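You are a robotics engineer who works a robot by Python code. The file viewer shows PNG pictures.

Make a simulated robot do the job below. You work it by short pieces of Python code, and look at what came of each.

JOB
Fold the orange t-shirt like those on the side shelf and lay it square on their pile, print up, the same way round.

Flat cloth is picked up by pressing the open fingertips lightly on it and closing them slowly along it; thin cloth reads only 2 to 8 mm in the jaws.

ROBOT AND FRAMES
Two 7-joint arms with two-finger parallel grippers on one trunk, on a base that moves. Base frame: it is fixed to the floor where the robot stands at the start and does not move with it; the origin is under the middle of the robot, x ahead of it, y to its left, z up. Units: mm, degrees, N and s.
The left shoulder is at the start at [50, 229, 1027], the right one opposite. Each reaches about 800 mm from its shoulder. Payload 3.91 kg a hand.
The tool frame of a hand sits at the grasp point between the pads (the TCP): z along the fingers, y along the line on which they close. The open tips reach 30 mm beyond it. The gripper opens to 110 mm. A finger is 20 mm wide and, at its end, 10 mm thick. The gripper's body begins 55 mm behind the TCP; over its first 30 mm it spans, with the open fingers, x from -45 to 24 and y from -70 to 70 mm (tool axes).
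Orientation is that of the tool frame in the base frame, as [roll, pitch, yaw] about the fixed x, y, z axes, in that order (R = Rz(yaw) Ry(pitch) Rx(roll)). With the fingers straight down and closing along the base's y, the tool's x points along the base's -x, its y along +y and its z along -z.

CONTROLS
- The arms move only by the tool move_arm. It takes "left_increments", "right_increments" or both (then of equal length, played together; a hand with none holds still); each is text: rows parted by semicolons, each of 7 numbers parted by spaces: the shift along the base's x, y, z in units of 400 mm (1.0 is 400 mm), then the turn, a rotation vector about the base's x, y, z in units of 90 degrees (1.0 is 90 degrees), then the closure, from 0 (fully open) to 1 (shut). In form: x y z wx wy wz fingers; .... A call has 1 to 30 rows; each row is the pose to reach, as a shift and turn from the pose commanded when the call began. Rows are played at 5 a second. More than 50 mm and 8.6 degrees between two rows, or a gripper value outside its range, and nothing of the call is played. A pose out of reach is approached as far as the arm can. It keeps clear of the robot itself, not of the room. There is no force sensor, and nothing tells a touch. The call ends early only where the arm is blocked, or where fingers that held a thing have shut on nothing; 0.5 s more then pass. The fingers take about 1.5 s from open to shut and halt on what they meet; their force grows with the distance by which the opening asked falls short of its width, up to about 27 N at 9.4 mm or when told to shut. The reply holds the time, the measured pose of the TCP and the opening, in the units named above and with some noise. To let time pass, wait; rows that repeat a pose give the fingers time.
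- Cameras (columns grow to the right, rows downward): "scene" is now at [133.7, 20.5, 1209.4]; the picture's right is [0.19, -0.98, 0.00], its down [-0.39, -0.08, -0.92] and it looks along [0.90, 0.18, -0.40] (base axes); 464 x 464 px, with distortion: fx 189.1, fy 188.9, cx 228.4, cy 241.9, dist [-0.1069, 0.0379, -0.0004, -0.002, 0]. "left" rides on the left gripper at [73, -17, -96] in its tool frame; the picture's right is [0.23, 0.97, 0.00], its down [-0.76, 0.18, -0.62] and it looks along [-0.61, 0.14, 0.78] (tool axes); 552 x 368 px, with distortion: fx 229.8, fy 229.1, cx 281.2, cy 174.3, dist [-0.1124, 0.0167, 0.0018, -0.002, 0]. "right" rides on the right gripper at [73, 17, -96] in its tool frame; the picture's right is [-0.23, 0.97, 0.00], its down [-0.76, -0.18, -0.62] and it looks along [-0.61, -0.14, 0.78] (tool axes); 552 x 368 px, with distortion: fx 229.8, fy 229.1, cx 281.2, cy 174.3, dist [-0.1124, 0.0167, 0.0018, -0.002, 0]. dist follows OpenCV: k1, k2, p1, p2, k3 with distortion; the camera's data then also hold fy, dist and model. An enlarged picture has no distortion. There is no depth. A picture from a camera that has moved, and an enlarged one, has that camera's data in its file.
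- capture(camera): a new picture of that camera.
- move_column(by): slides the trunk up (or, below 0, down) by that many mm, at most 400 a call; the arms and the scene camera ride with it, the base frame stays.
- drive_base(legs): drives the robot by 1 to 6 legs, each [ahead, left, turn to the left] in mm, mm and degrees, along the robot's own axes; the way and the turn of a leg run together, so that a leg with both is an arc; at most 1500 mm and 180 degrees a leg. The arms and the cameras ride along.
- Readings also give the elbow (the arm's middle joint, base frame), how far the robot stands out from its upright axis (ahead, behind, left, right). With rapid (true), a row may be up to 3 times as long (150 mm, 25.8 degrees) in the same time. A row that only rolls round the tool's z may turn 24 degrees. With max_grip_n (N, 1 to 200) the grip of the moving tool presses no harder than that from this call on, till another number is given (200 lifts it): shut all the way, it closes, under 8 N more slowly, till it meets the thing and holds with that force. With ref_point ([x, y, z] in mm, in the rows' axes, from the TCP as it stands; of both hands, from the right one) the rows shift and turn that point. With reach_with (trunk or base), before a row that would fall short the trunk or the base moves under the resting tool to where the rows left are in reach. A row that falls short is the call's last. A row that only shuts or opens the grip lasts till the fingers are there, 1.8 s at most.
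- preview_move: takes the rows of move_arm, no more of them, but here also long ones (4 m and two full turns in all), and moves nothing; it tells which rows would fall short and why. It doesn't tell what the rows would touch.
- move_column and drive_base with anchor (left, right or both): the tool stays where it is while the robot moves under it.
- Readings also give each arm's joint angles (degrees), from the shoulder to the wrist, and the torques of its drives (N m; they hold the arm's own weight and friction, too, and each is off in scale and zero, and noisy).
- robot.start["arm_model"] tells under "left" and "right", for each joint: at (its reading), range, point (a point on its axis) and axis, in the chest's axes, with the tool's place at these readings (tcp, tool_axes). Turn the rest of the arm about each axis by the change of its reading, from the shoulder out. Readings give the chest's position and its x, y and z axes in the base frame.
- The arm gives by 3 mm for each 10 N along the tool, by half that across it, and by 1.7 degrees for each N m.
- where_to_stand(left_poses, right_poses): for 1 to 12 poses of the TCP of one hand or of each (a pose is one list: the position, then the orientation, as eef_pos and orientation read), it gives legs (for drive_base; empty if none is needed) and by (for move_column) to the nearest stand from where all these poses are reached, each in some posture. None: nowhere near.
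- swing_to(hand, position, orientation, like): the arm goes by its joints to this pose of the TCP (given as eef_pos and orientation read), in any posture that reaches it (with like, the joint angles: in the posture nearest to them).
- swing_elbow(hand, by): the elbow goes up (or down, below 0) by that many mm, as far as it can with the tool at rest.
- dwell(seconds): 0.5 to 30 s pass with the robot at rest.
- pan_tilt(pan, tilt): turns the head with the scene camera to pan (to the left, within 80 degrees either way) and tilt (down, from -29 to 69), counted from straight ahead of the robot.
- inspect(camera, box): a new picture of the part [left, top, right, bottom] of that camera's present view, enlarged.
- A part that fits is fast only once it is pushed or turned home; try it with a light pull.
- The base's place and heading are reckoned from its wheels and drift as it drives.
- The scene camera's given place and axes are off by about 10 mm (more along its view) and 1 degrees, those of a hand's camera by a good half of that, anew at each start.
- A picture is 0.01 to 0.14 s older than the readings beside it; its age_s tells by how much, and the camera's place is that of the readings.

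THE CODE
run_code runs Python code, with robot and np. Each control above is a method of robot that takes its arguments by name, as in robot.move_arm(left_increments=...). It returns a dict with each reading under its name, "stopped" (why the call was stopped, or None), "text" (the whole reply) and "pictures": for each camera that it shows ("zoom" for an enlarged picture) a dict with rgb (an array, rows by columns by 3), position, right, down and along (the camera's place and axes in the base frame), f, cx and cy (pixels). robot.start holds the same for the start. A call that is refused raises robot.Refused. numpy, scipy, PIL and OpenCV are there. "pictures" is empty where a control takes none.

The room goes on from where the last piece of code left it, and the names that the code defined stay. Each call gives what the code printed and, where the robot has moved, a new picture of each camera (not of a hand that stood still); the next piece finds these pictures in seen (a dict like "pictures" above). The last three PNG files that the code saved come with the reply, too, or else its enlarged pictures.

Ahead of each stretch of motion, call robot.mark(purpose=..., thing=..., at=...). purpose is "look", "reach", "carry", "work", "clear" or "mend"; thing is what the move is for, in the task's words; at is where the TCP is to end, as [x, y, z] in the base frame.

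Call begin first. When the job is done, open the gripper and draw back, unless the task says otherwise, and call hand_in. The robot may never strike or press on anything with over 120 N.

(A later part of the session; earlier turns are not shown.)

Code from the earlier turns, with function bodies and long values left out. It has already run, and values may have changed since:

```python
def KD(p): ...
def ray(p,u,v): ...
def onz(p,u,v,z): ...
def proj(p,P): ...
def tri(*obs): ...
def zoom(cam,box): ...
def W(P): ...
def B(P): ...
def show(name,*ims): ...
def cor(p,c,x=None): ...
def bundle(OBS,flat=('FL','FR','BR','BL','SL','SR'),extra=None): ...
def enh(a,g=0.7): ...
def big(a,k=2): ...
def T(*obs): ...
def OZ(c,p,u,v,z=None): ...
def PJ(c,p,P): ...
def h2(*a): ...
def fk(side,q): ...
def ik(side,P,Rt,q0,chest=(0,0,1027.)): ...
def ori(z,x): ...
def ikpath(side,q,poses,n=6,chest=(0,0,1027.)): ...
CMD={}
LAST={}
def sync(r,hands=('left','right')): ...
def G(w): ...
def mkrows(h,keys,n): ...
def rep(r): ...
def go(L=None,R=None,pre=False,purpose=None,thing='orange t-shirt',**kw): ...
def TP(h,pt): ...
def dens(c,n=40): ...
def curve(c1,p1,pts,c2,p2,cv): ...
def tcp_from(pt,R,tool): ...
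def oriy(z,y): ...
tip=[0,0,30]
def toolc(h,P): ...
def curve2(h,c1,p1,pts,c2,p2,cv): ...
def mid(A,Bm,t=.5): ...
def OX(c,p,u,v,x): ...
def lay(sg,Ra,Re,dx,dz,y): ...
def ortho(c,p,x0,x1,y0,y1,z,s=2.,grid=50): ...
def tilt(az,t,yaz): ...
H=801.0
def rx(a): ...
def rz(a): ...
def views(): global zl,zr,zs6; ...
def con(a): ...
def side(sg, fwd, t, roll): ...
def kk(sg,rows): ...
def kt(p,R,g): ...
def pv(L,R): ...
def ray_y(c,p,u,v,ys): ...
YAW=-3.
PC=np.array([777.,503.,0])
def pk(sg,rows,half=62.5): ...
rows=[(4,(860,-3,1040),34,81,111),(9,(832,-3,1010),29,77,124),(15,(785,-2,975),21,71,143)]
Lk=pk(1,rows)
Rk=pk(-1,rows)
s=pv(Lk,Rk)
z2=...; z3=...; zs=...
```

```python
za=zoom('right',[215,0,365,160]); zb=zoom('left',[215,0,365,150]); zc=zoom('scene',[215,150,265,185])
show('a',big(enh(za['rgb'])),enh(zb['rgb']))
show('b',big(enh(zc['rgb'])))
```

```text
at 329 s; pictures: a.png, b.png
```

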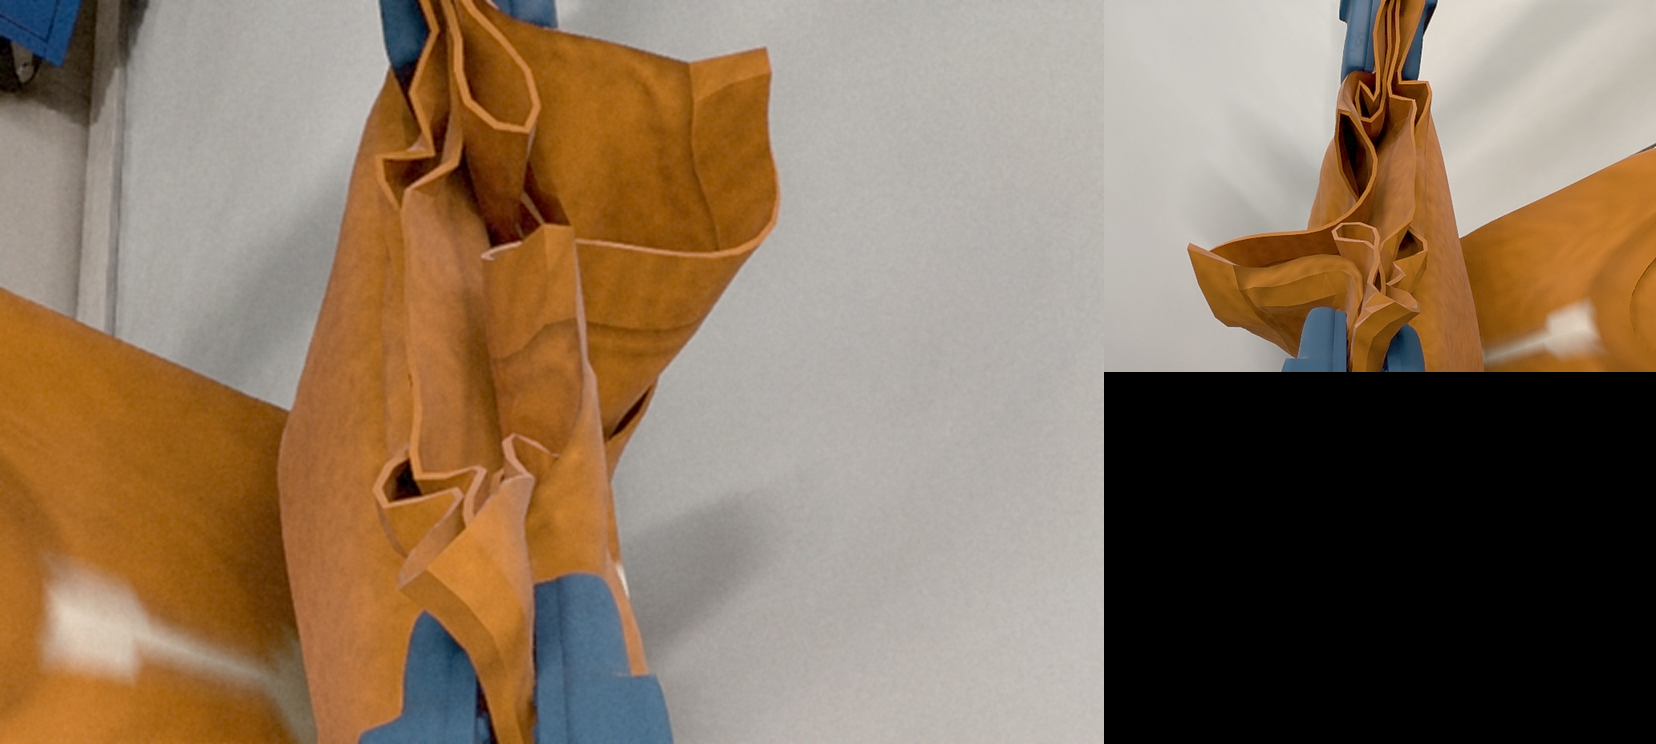

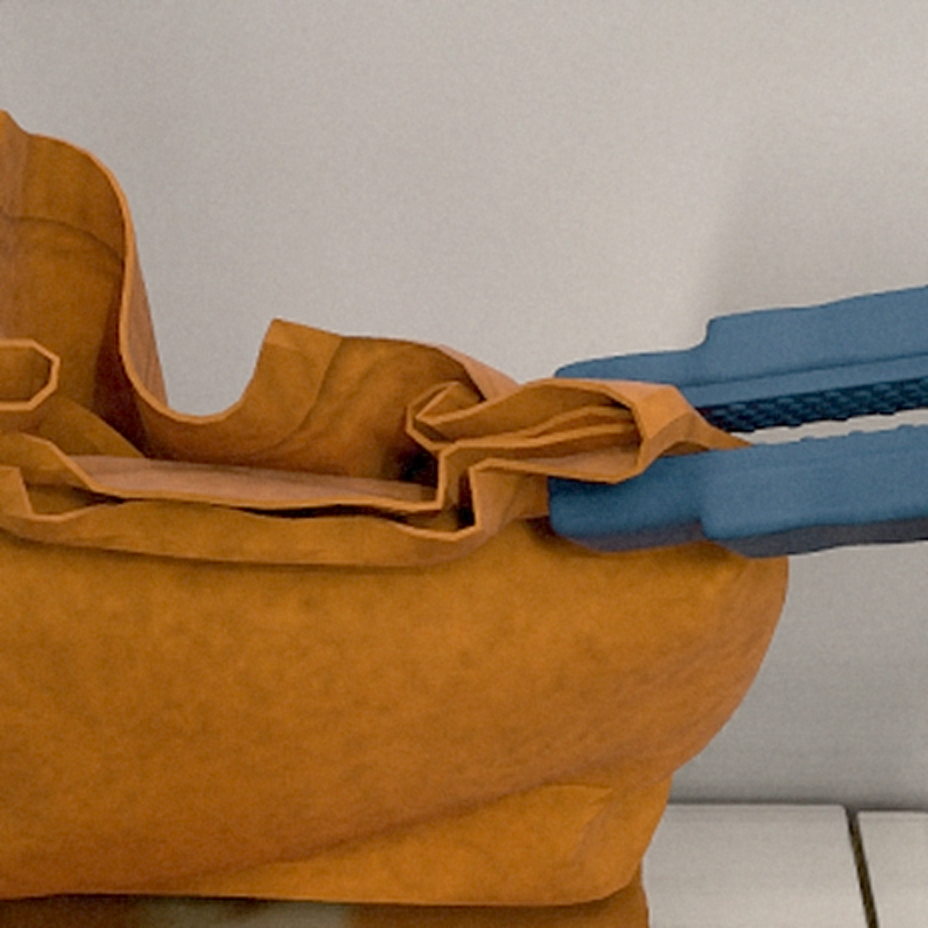

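```python
rows=[(6,(742,-1,932),14,68,160),(12,(712,0,892),8,66,176)]
Lk=pk(1,rows,63.5); Rk=pk(-1,rows,63.5)
s=pv(Lk,Rk); print(s)
if 'every row' in s:
    r=go(Lk,Rk,purpose='carry')
    zs=zoom('scene',[180,150,275,245])
    z2=zoom('right',[100,0,480,253]); z3=zoom('left',[70,0,450,253])
    show('a',big(enh(zs['rgb'])),ortho('scene',zs,600,960,360,660,882,s=2.4))
    show('b',enh(z3['rgb']),enh(z2['rgb']))
```

```text
left max step (11, np.float64(4.0)) | right max step (11, np.float64(4.0)) | every row is in reach | 
left [713.4 597.4 904.2] err [ 0.4  0.3 -0. ] 0.4deg w 8.4 q [57, 22, -41, 50, -71, 75, -166] elb [402. 825. 979.]
right [703.3 415.8 904.8] err [-0.3 -0.3  0.6] 0.2deg w 5.6 q [59, 29, -58, 62, -60, 57, -158] elb [393. 129. 991.]
t 335.1 stopped None chest [  98.6  493.5 1125.7]
at 336 s; pictures: scene, right, left, a.png, b.png
```

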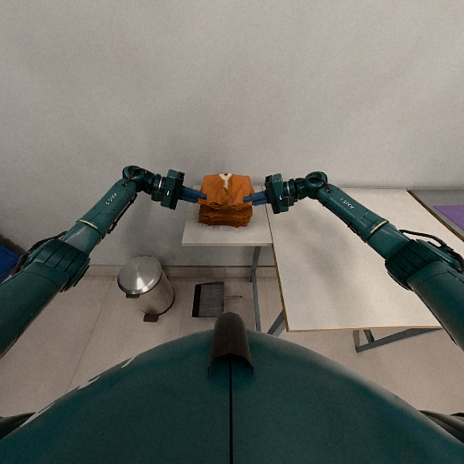

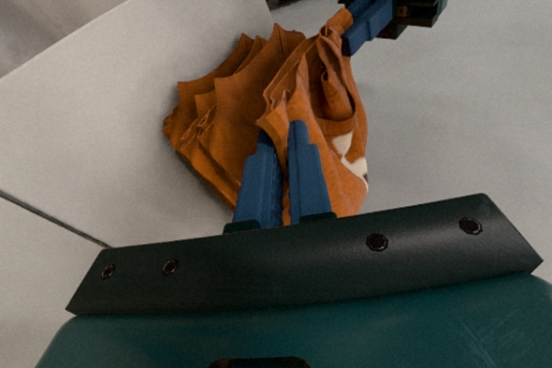

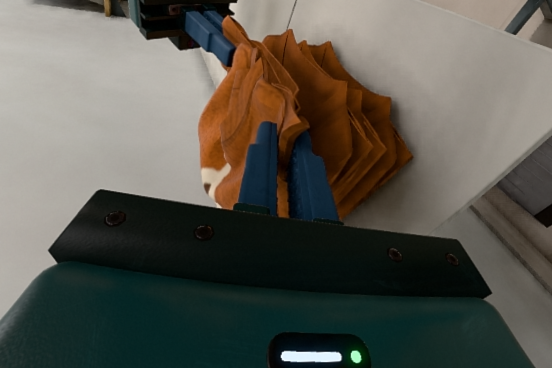

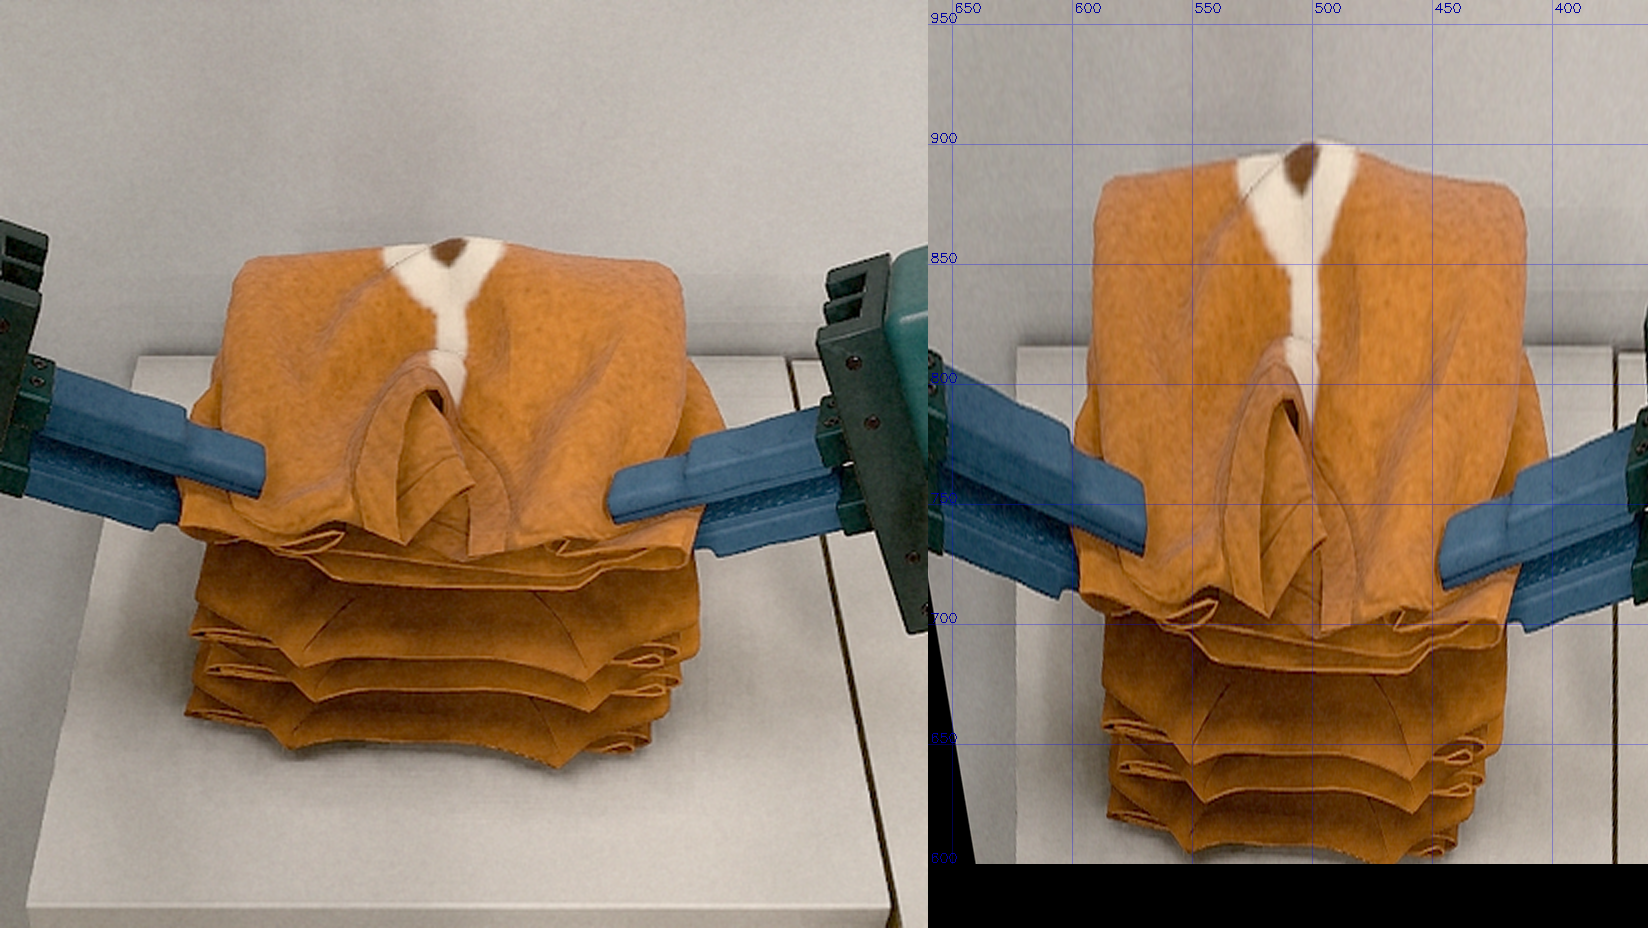

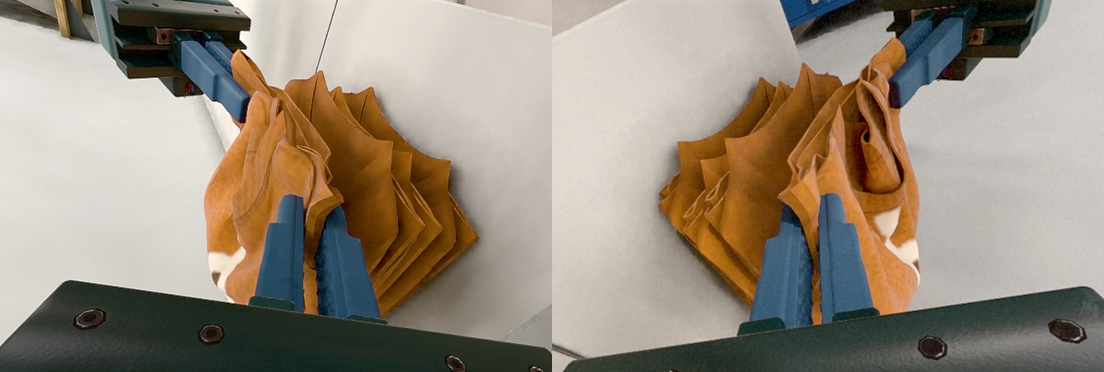

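```python
print('pile neckL',T(('scene',zs,*h2(300,666)),('left',z3,392,141),('right',z2,803-552,64)))
print('pile neckR',T(('scene',zs,*h2(585,679)),('left',z3,320,71),('right',z2,727-552,137)))
print('our neckL',T(('scene',zs,*h2(399,543)),('right',z2,865-552,124)))
print('our hemL',T(('scene',zs,*h2(180,527)),('right',z2,894-552,38)))
print('our hemR',T(('scene',zs,*h2(690,567)),('left',z3,233,50)))
print('hole',T(('scene',zs,*h2(450,252)),('left',z3,215,278)))
print('pile shL',OZ('scene',zs,*h2(196,598),857),'shR',OZ('scene',zs,*h2(699,645),857))
print(TP('left',tip),TP('right',tip))
```

```text
pile neckL (array([676. , 557. , 850.9]), [2.4, 2.8, 3.0])
pile neckR (array([670.6, 458.6, 850.2]), [3.0, 2.2, 2.7])
our neckL (array([702.6, 519.4, 893.1]), [8.0, 8.0])
our hemL (array([688.2, 591.1, 904.7]), [2.8, 2.8])
our hemR (array([679.7, 422.8, 898.1]), [5.2, 5.2])
hole (array([842.8, 503.3, 910.1]), [0.7, 0.7])
pile shL [703.8 592.8 857. ] shR [679.4 416.2 857. ]
[715.7 570.  892.2] [708.5 442.6 892.5]
at 336 s; pictures: none, as the robot has not moved
```

```python
rows=[(3,(709,0,880),7,66,178)]
r=go(pk(1,rows,64.5),pk(-1,rows,64.5),purpose='carry')
def rel(sg):
    return pk(sg,[(4,(709,sg*-2,885),7,66,178,G(28)),(5,(709,0,885),7,66,178,G(28)),(12,(705,sg*42,887),7,66,178,G(28)),(16,(700,sg*68,905),10,64,170,G(28))],64.5)
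Lk=rel(1);Rk=rel(-1)
s=pv(Lk,Rk); print(s)
if 'every row' in s:
    r=go(Lk,Rk,purpose='clear')
    zs=zoom('scene',[180,150,275,245])
    z2=zoom('right',[100,0,480,253]); z3=zoom('left',[70,0,450,253])
    show('a',big(enh(zs['rgb'])),ortho('scene',zs,600,960,360,660,882,s=2.4))
    show('b',enh(z3['rgb']),enh(z2['rgb']))
```

```text
left [710.7 598.2 892.3] err [ 0.1 -0.2  0.1] 0.2deg w 8.4 q [56, 21, -41, 48, -71, 76, -170] elb [402. 823. 976.]
right [701.5 415.1 893.3] err [ 0.5 -0.1  1.1] 0.2deg w 5.8 q [58, 28, -58, 61, -60, 58, -163] elb [392. 134. 986.]
t 337.5 stopped None chest [  98.3  493.4 1125.8]
left max step (10, np.float64(3.3)) | right max step (10, np.float64(3.3)) | every row is in reach | 
left [704.1 666.4 918.2] err [0.4 0.3 0. ] 0.2deg w 28.4 q [56, 31, -40, 55, -69, 78, -158] elb [385. 869. 987.]
right [687.8 347.1 918.8] err [ 0.7 -1.3  0.6] 0.2deg w 27.6 q [58, 39, -57, 70, -59, 59, -151] elb [ 365.   80. 1002.]
t 341.6 stopped None chest [  98.6  493.5 1125.7]
at 342 s; pictures: scene, right, left, a.png, b.png
```

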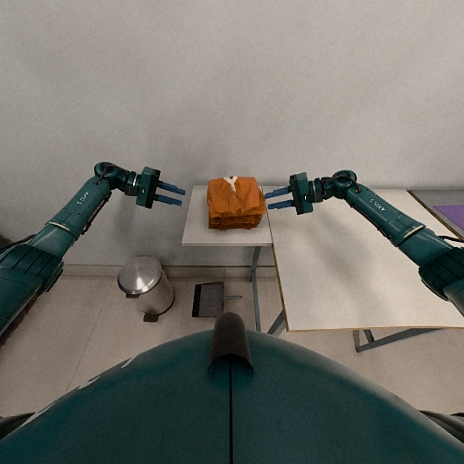

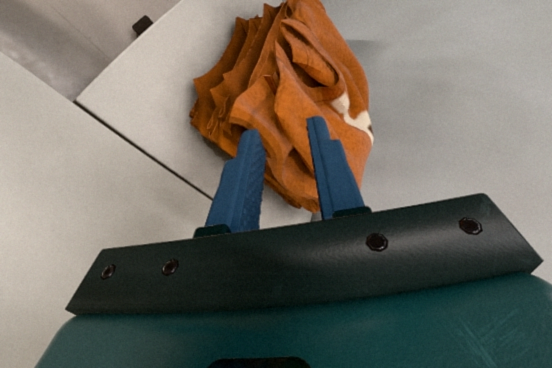

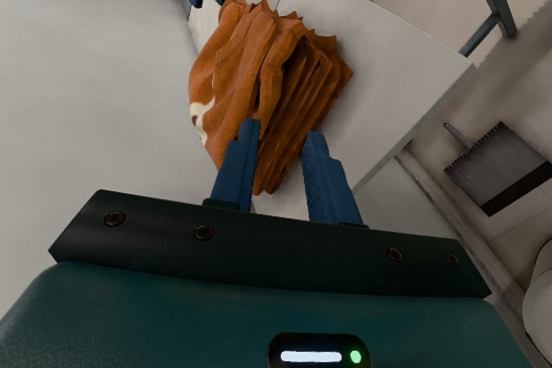

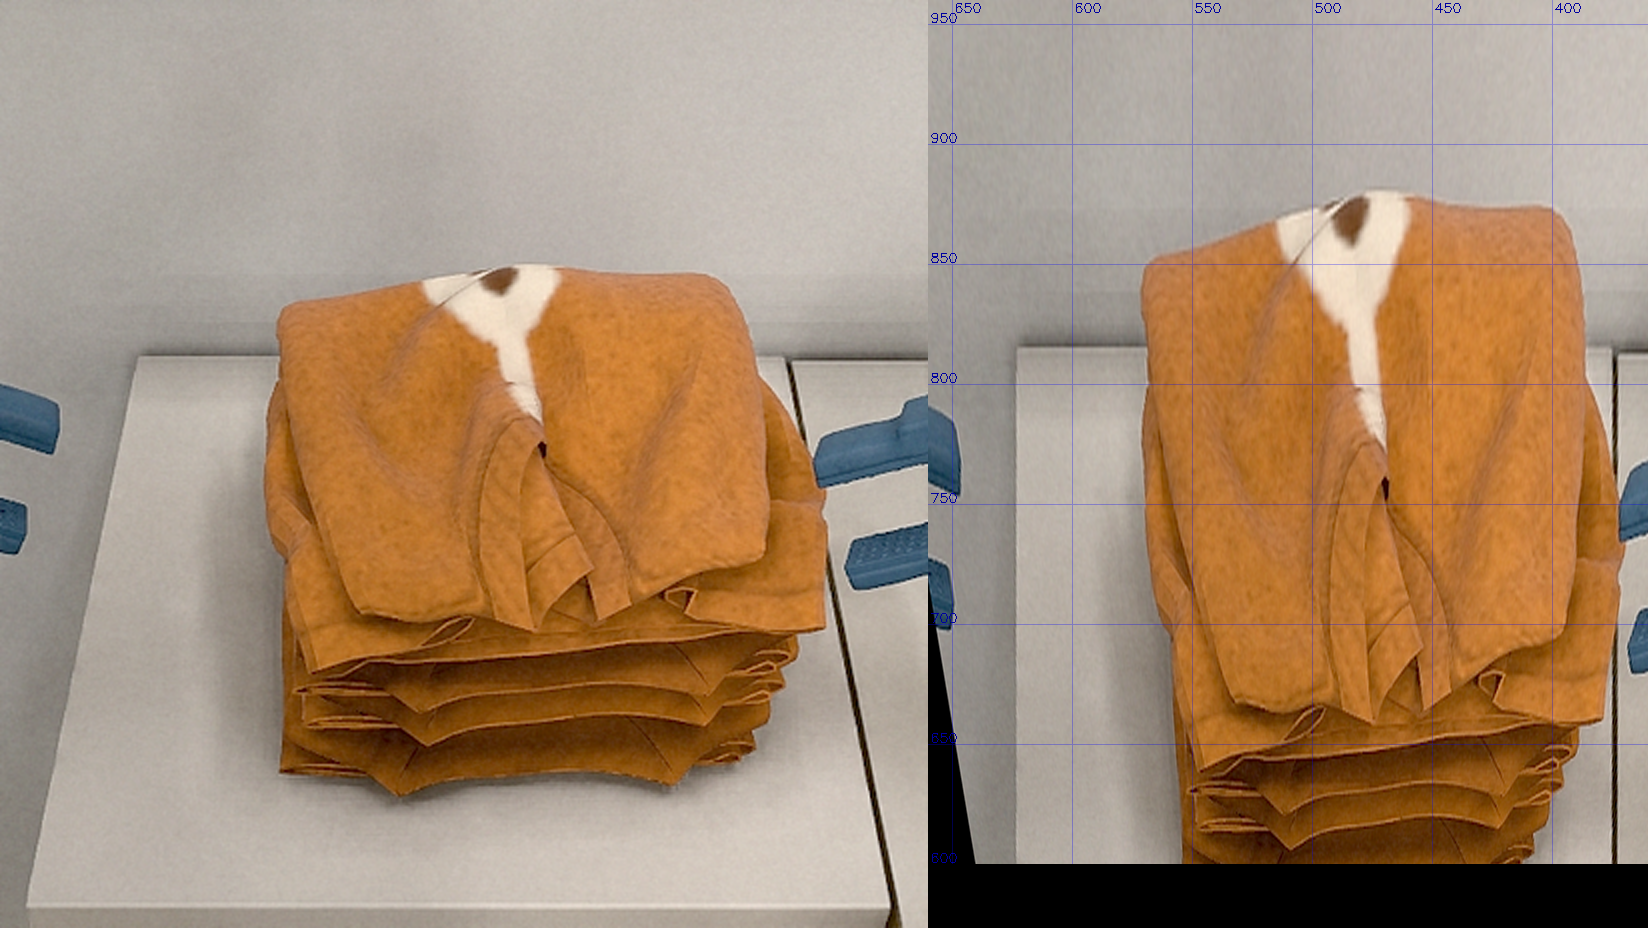

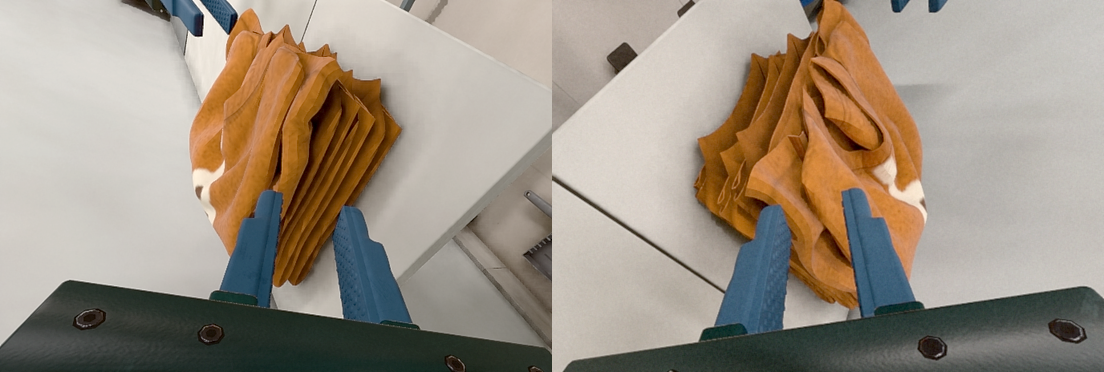

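```python
za=zoom('right',[170,0,400,230]); zb=zoom('left',[150,0,380,230]); zc=zoom('scene',[200,170,275,235])
show('a',big(enh(zb['rgb'])),big(enh(za['rgb'])))
show('b',big(enh(zc['rgb'])))
old=[OZ('scene',zs,*h2(u,v),804) for u,v in [(293,749),(557,767),(186,713)]]
new=[OZ('scene',zs,*h2(u,v),804) for u,v in [(400,796),(670,787),(281,770)]]
print(np.round(old,0),np.round(new,0))
for P in (old,new): d=P[0]-P[1]; print(np.degrees(np.arctan2(-d[0],d[1])))
```

```text
[[681. 561. 804.]
 [672. 464. 804.]
 [700. 602. 804.]] [[657. 521. 804.]
 [662. 423. 804.]
 [670. 565. 804.]]
-5.377276587373243
2.629952915666548
at 342 s; pictures: b.png
```

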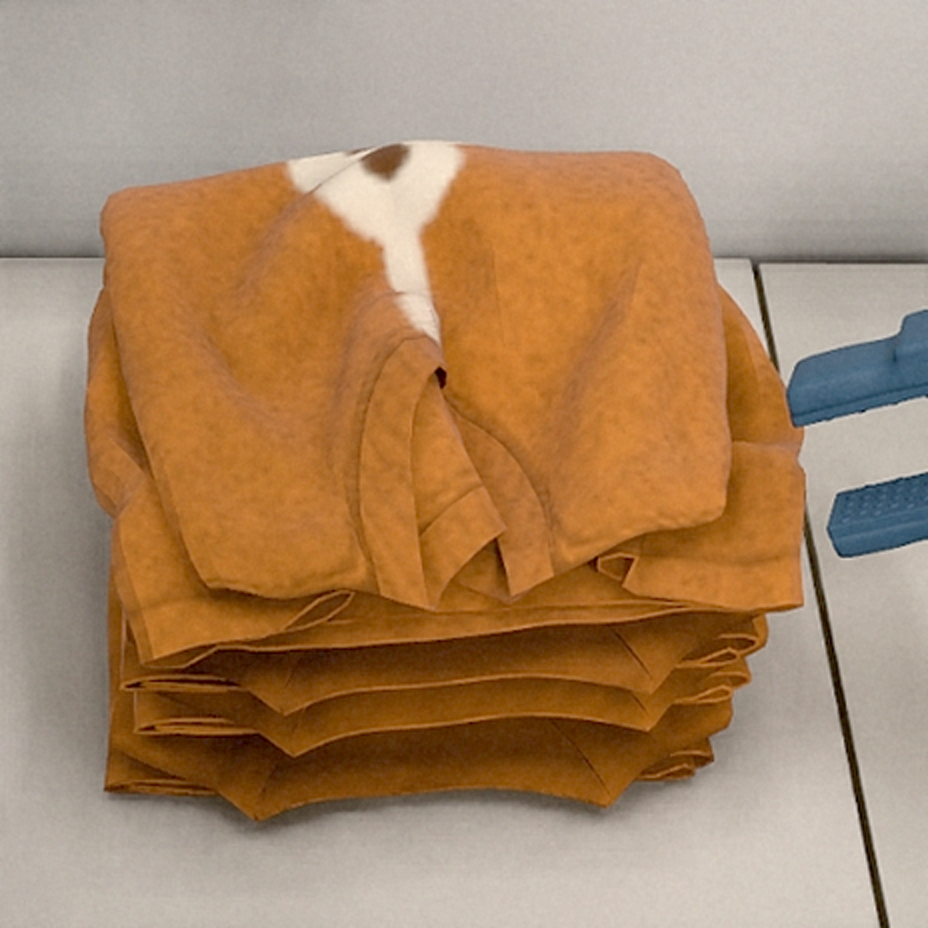

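```python
show('a',big(enh(zb['rgb'])))
show('b',big(enh(za['rgb'])))
```

```text
at 342 s; pictures: a.png, b.png
```

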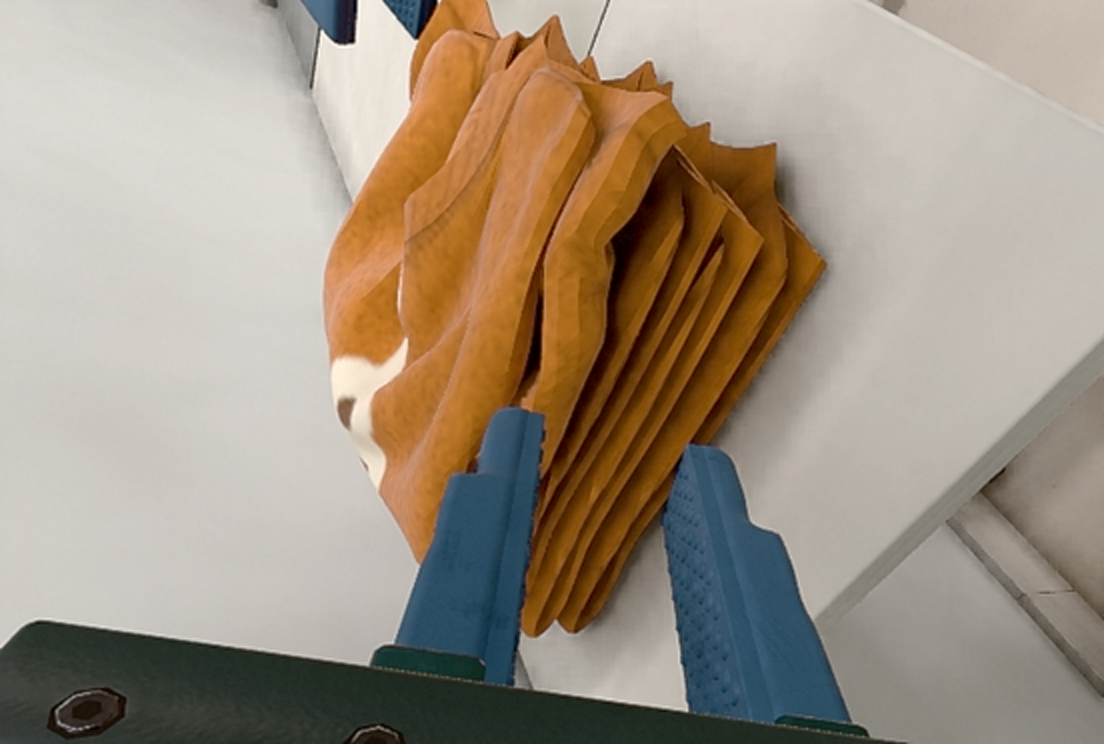

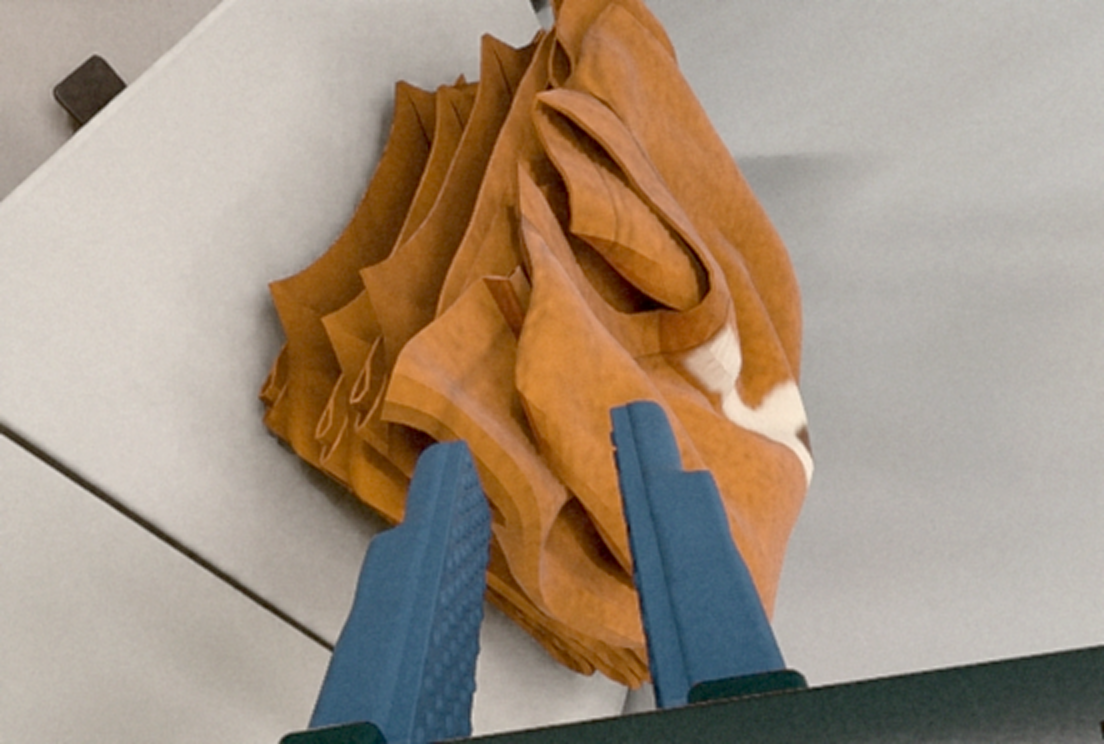

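```python
def t3(nm,s=None,l=None,r_=None):
    o=[]
    if s: o.append(('scene',zc,*h2(*s)))
    if l: o.append(('left',zb,*h2(*l)))
    if r_: o.append(('right',za,*h2(*r_)))
    X,e=T(*o); print(nm,X.round(0),e); return X
t3('neckL',(430,608),None,(538,95))
t3('neckR',(512,600),None,(520,162))
t3('neckR',(512,600),(557,15),None)
t3('back pleat',(507,532),None,(570,232))
t3('front V',(443,372),None,(715,300))
t3('shL',(210,585),(555,68),None)
t3('shR',(722,518),None,(515,380))
t3('hemR',(800,605),None,(385,418))
t3('hemR seam',(600,560),None,(487,278))
t3('hemL',(142,663),(680,130),None)
t3('hole',(387,162),(346,412),(805,438))
t3('pile nL',(285,714),None,(485,35)); t3('pile nR',(652,694),None,(362,270))
t3('bot nL',(258,820),(775,143),(398,82)); t3('bot nR',(608,808),(652,62),(270,283))
t3('bot cL',(106,790),(826,263),None)
curve2('right','scene',zc,[(422,560),(412,480),(412,410)],'right',za,[(560,97),(610,130),(660,195),(705,255),(712,290)])
curve2('right','scene',zc,[(500,560),(485,490),(455,430)],'right',za,[(525,175),(560,240),(600,295),(640,315),(690,310)])
```

```text
neckL [662. 475. 882.] [1.9, 1.9]
neckR [667. 454. 881.] [2.3, 2.3]
neckR [666. 454. 870.] [6.4, 6.4]
back pleat [688. 454. 885.] [1.8, 1.8]
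front V [730. 470. 908.] [3.6, 3.6]
shL [662. 530. 891.] [2.7, 2.7]
shR [689. 398. 889.] [1.4, 1.4]
hemR [675. 376. 871.] [1.3, 1.3]
hemR seam [682. 428. 876.] [1.9, 1.9]
hemL [660. 550. 862.] [0.0, 0.0]
hole [818. 488. 914.] [3.7, 2.7, 3.4]
pile nL [653. 513. 854.] [2.4, 2.4]
pile nR [661. 415. 852.] [1.8, 1.8]
bot nL [655. 523. 809.] [3.0, 1.6, 2.6]
bot nR [662. 425. 806.] [3.4, 2.9, 3.0]
bot cL [674. 566. 798.] [0.5, 0.5]
(422, 560) [668.4 476.7 889.7] [0.2, 0.2] [ 52.1  18.2 122.4]
(412, 480) [689.5 479.1 898.9] [0.1, 0.1] [ 34.4  33.  124.8]
(412, 410) [710.8 478.9 905.2] [0.2, 0.2] [ 15.3  44.2 126.1]
(500, 560) [678.4 455.8 881.3] [0.1, 0.1] [ 35.1   5.5 109.8]
(485, 490) [706.1 458.7 881.9] [0.2, 0.2] [ 10.   14.6 117.6]
(455, 430) [726.6 466.3 886.2] [0.1, 0.1] [ -6.3  26.9 126.6]
at 342 s; pictures: none, as the robot has not moved
```

```python
NL=side(1,80,30,90)
Lk=[(6,*kt((680,610,945),mid(CMD['left'][1],NL,.38),G(28))),(17,*kt((664,484,915),NL,G(26)))]
s=pv(Lk,None); print(s)
ikpath('left',np.array(LAST['left_joint angles'],float),[(p_,R) for _,p_,R,_ in Lk],n=8,chest=(98.6,493.5,1126))
```

```text
left max step (17, np.float64(10.4)) | every row is in reach | 
left [663.8 630.9 959.2] [ 63.  53. -68. 100. -92.  32. -63.] 0.2 elbow [ 333.  958. 1041.]
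left [649.2 486.6 941. ] [  74.   14.  -73.   89. -132.   87.   59.] 0.1 elbow [ 444.  776. 1048.]
at 342 s; pictures: scene
```

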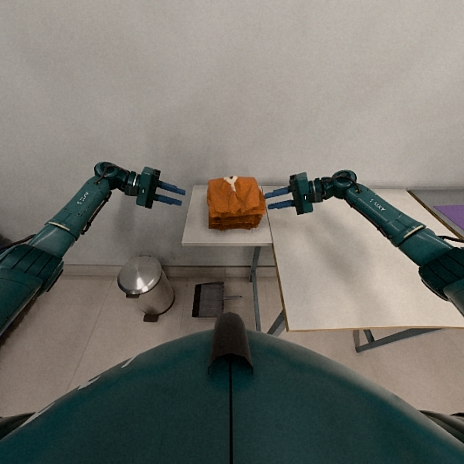

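```python
Lk=[(9,*kt((680,590,948),mid(CMD['left'][1],NL,.4),G(28))),(23,*kt((662,485,916),NL,G(26)))]
s=pv(Lk,None); print(s)
if 'every row' in s:
    r=go(Lk,None,purpose='mend')
    z3=zoom('left',[190,50,370,170]); z2=zoom('right',[200,0,380,120])
    show('a',big(enh(z3['rgb']))); show('b',big(enh(z2['rgb'])))
```

```text
left max step (11, np.float64(7.5)) | every row is in reach | 
left [647.1 487.1 941.5] err [-0.1 -0.5 -0.5] 0.1deg w 25.4 q [65, 10, -61, 90, -143, 95, 52] elb [ 432.  758. 1002.]
right [687.7 347.6 918.6] err [ 0.6 -0.8  0.4] 0.2deg w 27.6 q [58, 39, -57, 70, -58, 59, -151] elb [ 365.   81. 1002.]
t 346.6 stopped None chest [  98.5  493.6 1126. ]
at 347 s; pictures: scene, left, a.png, b.png
```

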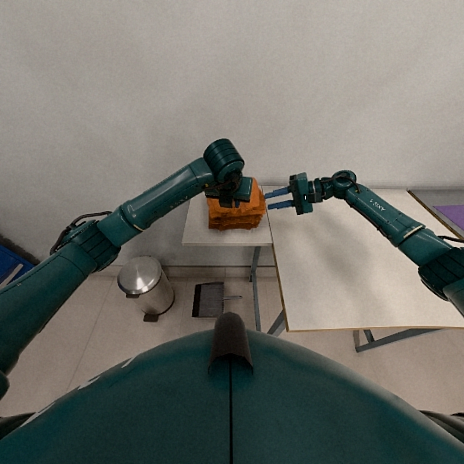

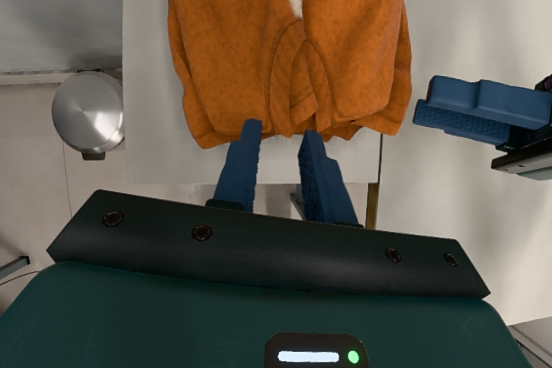

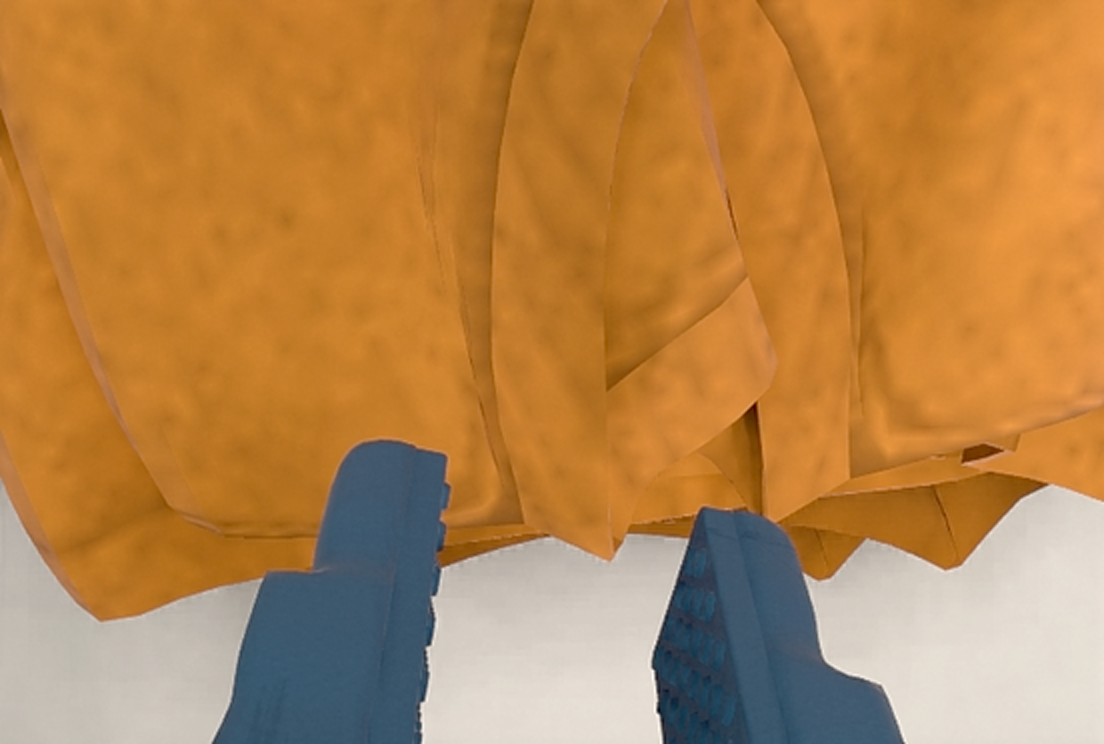

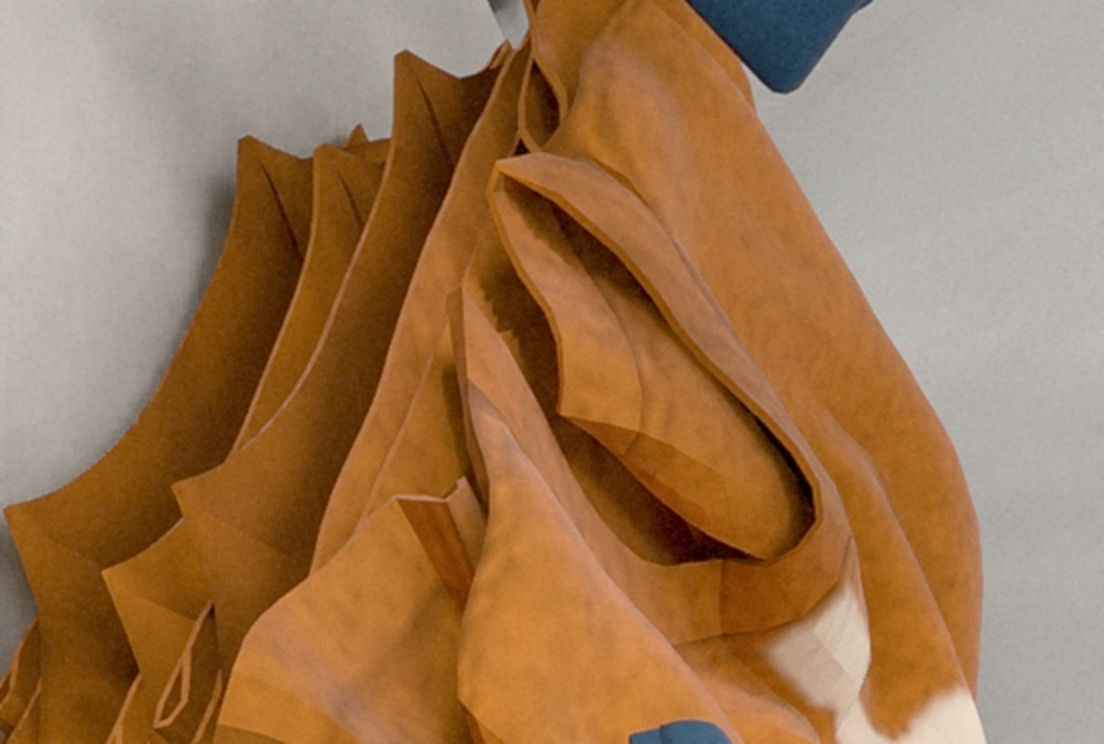

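```python
print(T(('left',z3,*h2(612,560)),('right',z2,*h2(497,165))), T(('left',z3,*h2(524,525)),('right',z2,*h2(545,153))))
Lk=[(3,*kt((669,483,896),NL,G(21))),(7,*kt((672,482,881),NL,G(21))),(12,*kt((672,482,881),NL,1.)),(14,*kt((672,482,881),NL,1.)),(18,*kt((670,490,894),NL,1.))]
r=go(Lk,None,purpose='mend',max_grip_n=10)
z3=zoom('left',[150,20,420,200]); z2=zoom('right',[200,0,380,120])
show('a',big(enh(z3['rgb']))); show('b',big(enh(z2['rgb'])))
```

```text
(array([661.7, 471.3, 885.4]), [0.2, 0.2]) (array([666.3, 483.2, 886.6]), [0.6, 0.6])
left [655.7 492.7 920.3] err [0.5 0.1 0.3] 0.2deg w 0.0 q [63, 11, -62, 88, -144, 91, 51] elb [428. 762. 995.]
right [687.7 347.5 918.7] err [ 0.6 -0.9  0.5] 0.2deg w 27.6 q [58, 39, -57, 70, -58, 59, -151] elb [ 365.   81. 1002.]
t 351.8 stopped None chest [  98.5  493.5 1126. ]
at 352 s; pictures: scene, left, a.png, b.png
```

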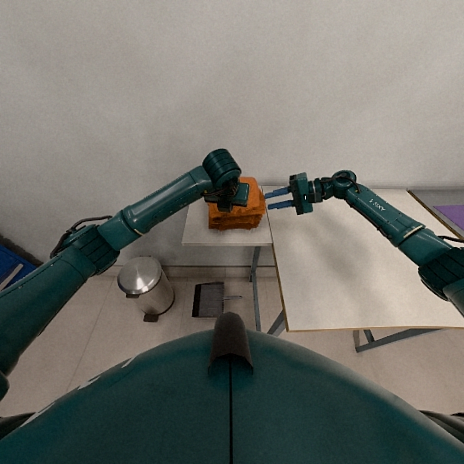

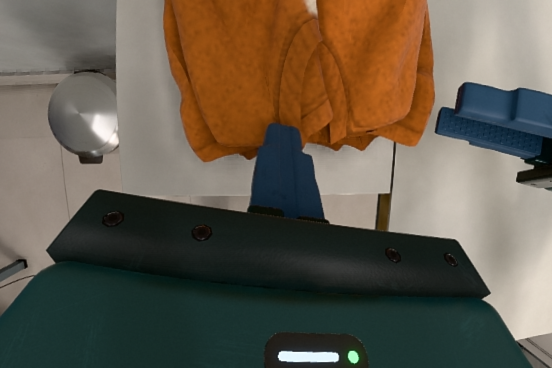

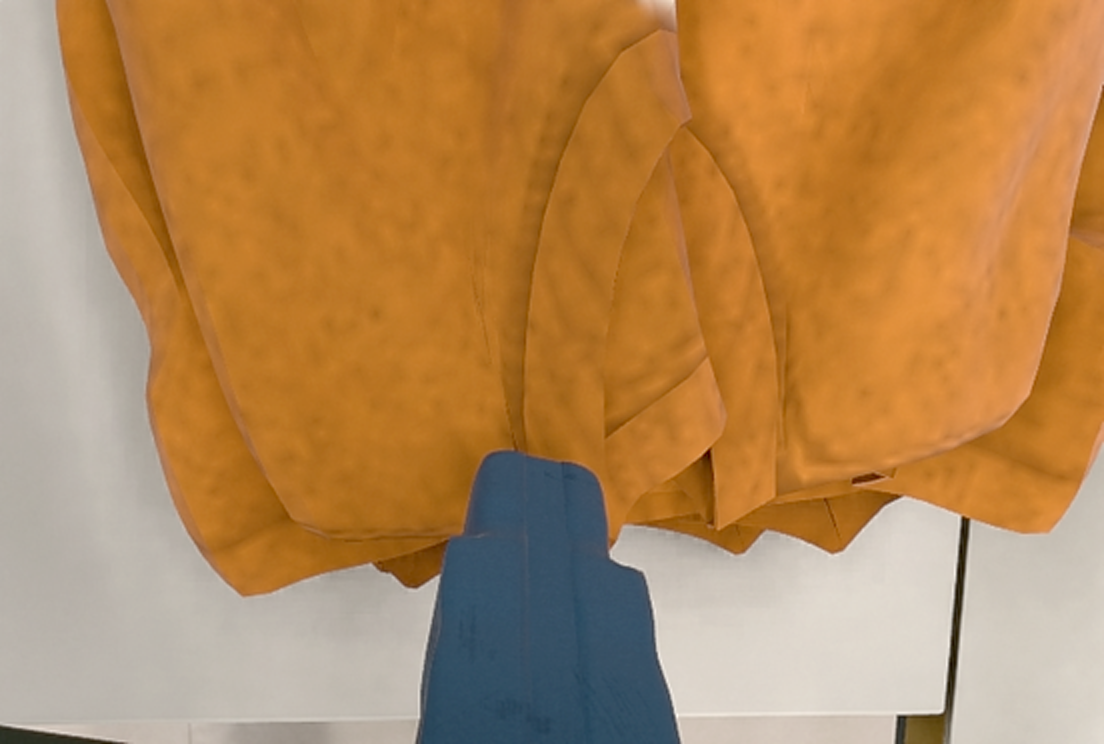

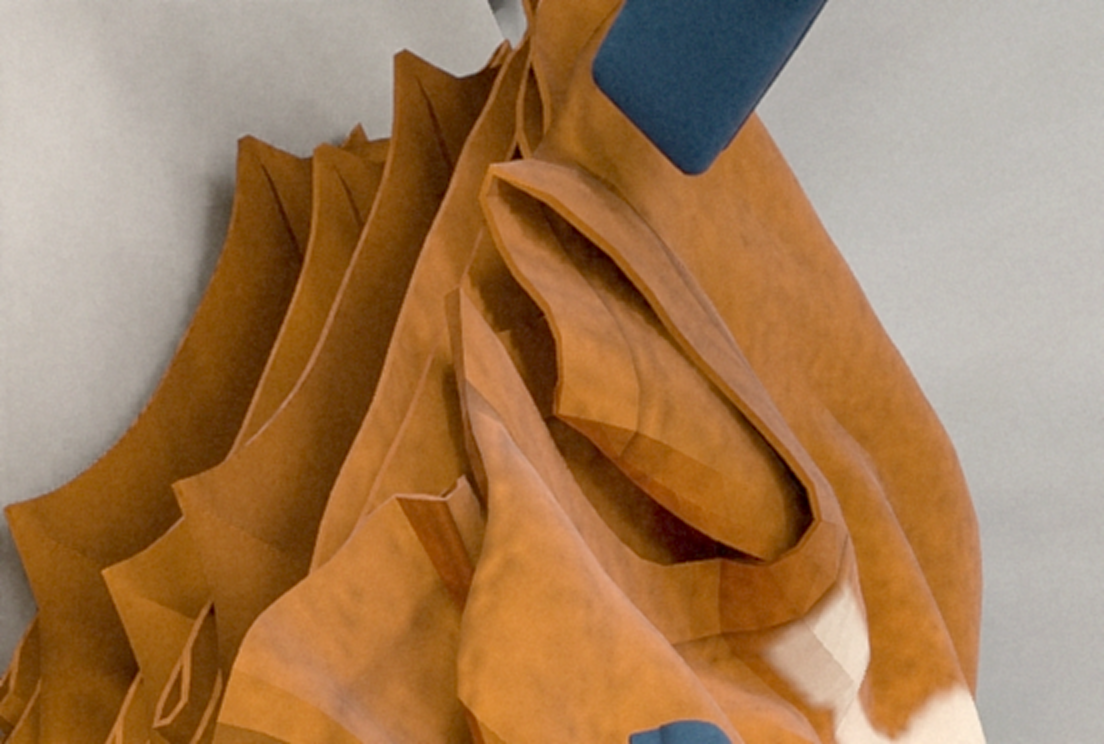

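```python
NL2=side(1,65,58,0)
Lk=[(5,*kt((652,492,915),mid(NL,NL2,.35),G(20))),(15,*kt((650,489,893),NL2,G(30)))]
s=pv(Lk,None); print(s)
if 'every row' in s:
    r=go(Lk,None,purpose='mend')
    z3=zoom('left',[190,50,370,170]); z2=zoom('right',[200,0,380,120])
    show('a',big(enh(z3['rgb']))); show('b',big(enh(z2['rgb'])))
```

```text
left max step (7, np.float64(6.8)) | every row is in reach | 
left [627.4 500.5 908.6] err [ 0.5  0.7 -0.3] 0.2deg w 29.2 q [65, 30, -84, 110, -164, 61, 158] elb [ 404.  858. 1011.]
right [687.7 347.5 918.3] err [ 0.6 -0.9  0.1] 0.3deg w 27.6 q [58, 39, -57, 70, -58, 59, -151] elb [ 365.   82. 1001.]
t 355.3 stopped None chest [  98.6  493.5 1125.7]
at 355 s; pictures: scene, left, a.png, b.png
```

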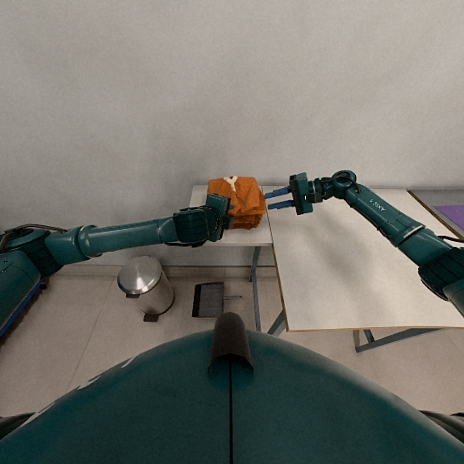

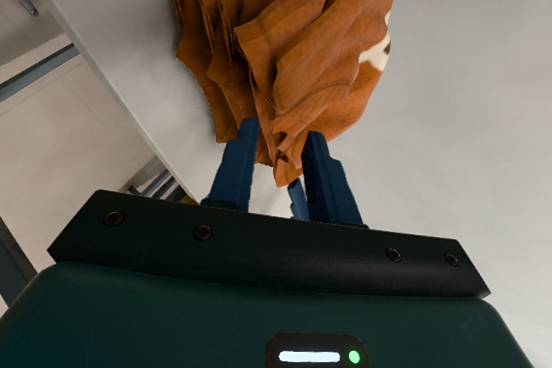

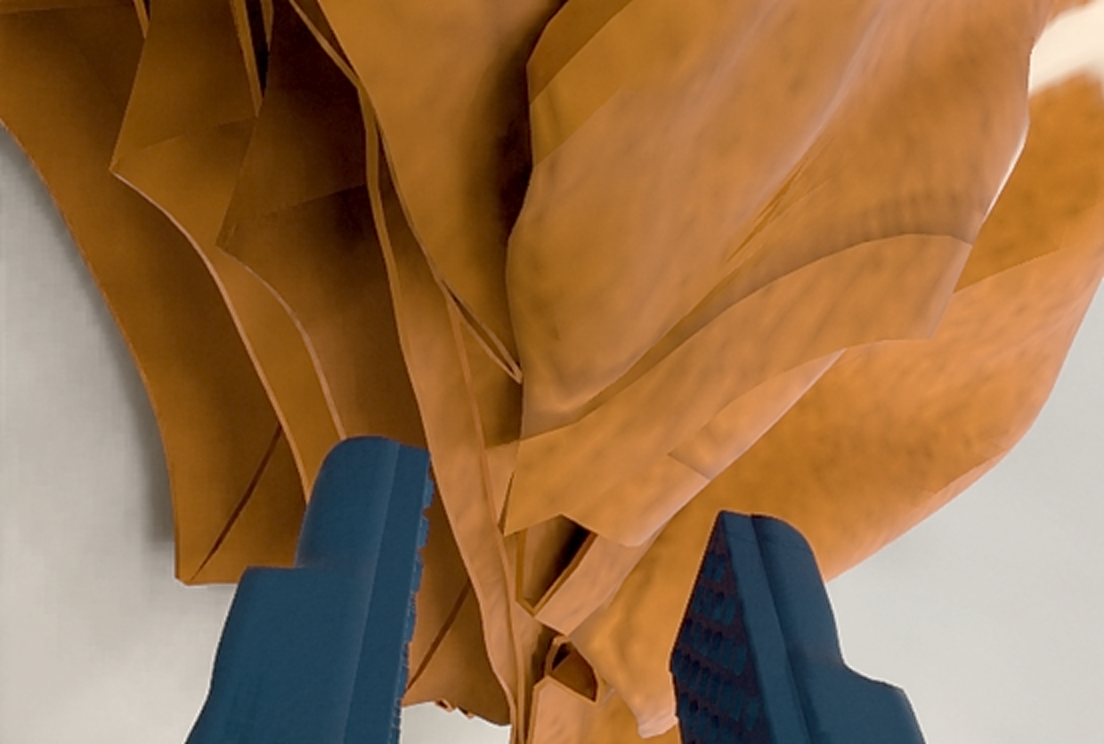

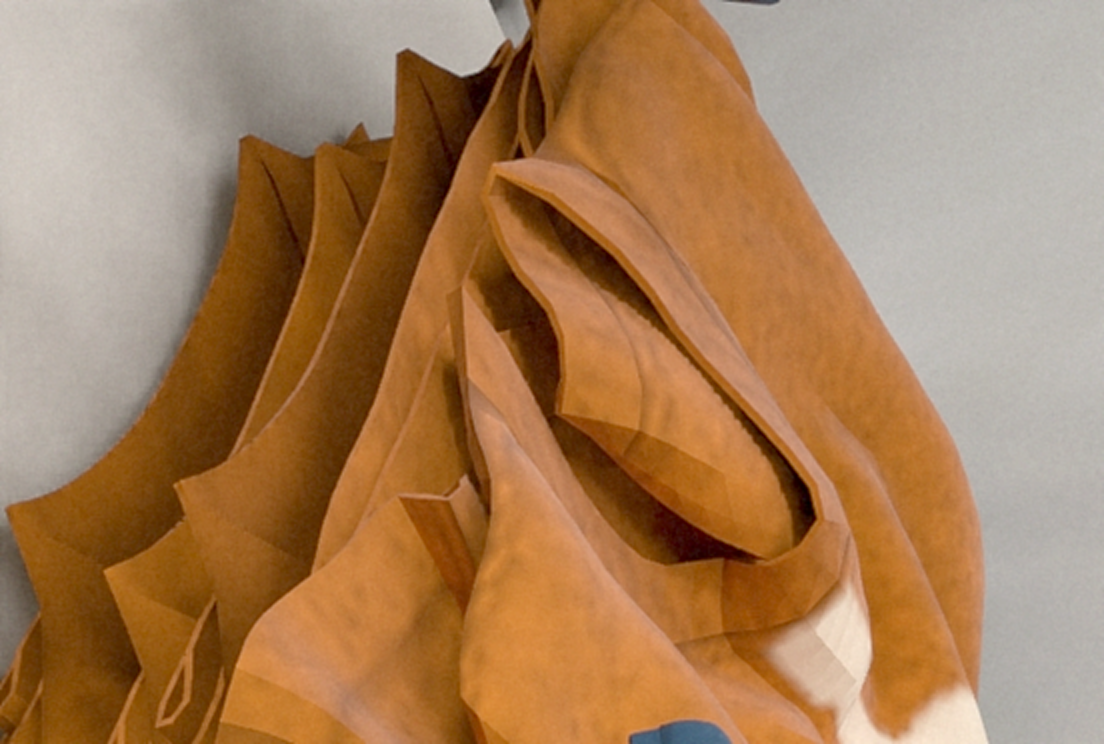

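```python
print('tip',T(('left',z3,*h2(505,535)),('right',z2,*h2(497,165))))
print('seam',T(('left',z3,*h2(521,440)),('right',z2,*h2(530,158))))
print('hem seam',T(('left',z3,*h2(520,380)),('right',z2,*h2(527,152))))
curve2('left','left',z3,[(385,260),(415,400),(450,520),(480,620)],'right',z2,[(525,40),(490,100),(455,180),(420,270),(380,390),(340,500)])
print('Rtip',T(('left',z3,*h2(532,612)),('right',z2,*h2(457,292))))
NL3=side(1,58,60,0)
lp=lambda p,R,w: np.array(p)+R[:,1]*np.sign(R[2,1])*w/2
Lk=[(7,*kt(lp((672,477,877),NL3,30),NL3,G(30)))]
print(pv(Lk,None))
```

```text
tip (array([662.5, 476. , 881.6]), [1.3, 1.3])
seam (array([667.4, 487.7, 880.7]), [0.9, 0.9])
hem seam (array([669.2, 494.1, 878.2]), [0.2, 0.2])
(385, 260) [675.8 495.7 853.8] [0.0, 0.0] [ 15.9 -22.2  68.1]
(415, 400) [690.8 454.  841.8] [0.2, 0.2] [-15.7 -15.8 100.7]
(450, 520) [683.4 440.4 853.3] [0.7, 0.7] [-31.2  -6.6  93.7]
(480, 620) [676.9 428.5 863.4] [1.1, 1.1] [-44.7   1.6  87.6]
Rtip (array([667.6, 453.4, 880.7]), [0.7, 0.7])
left max step (6, np.float64(1.3)) | every row is in reach |
at 355 s; pictures: scene
```

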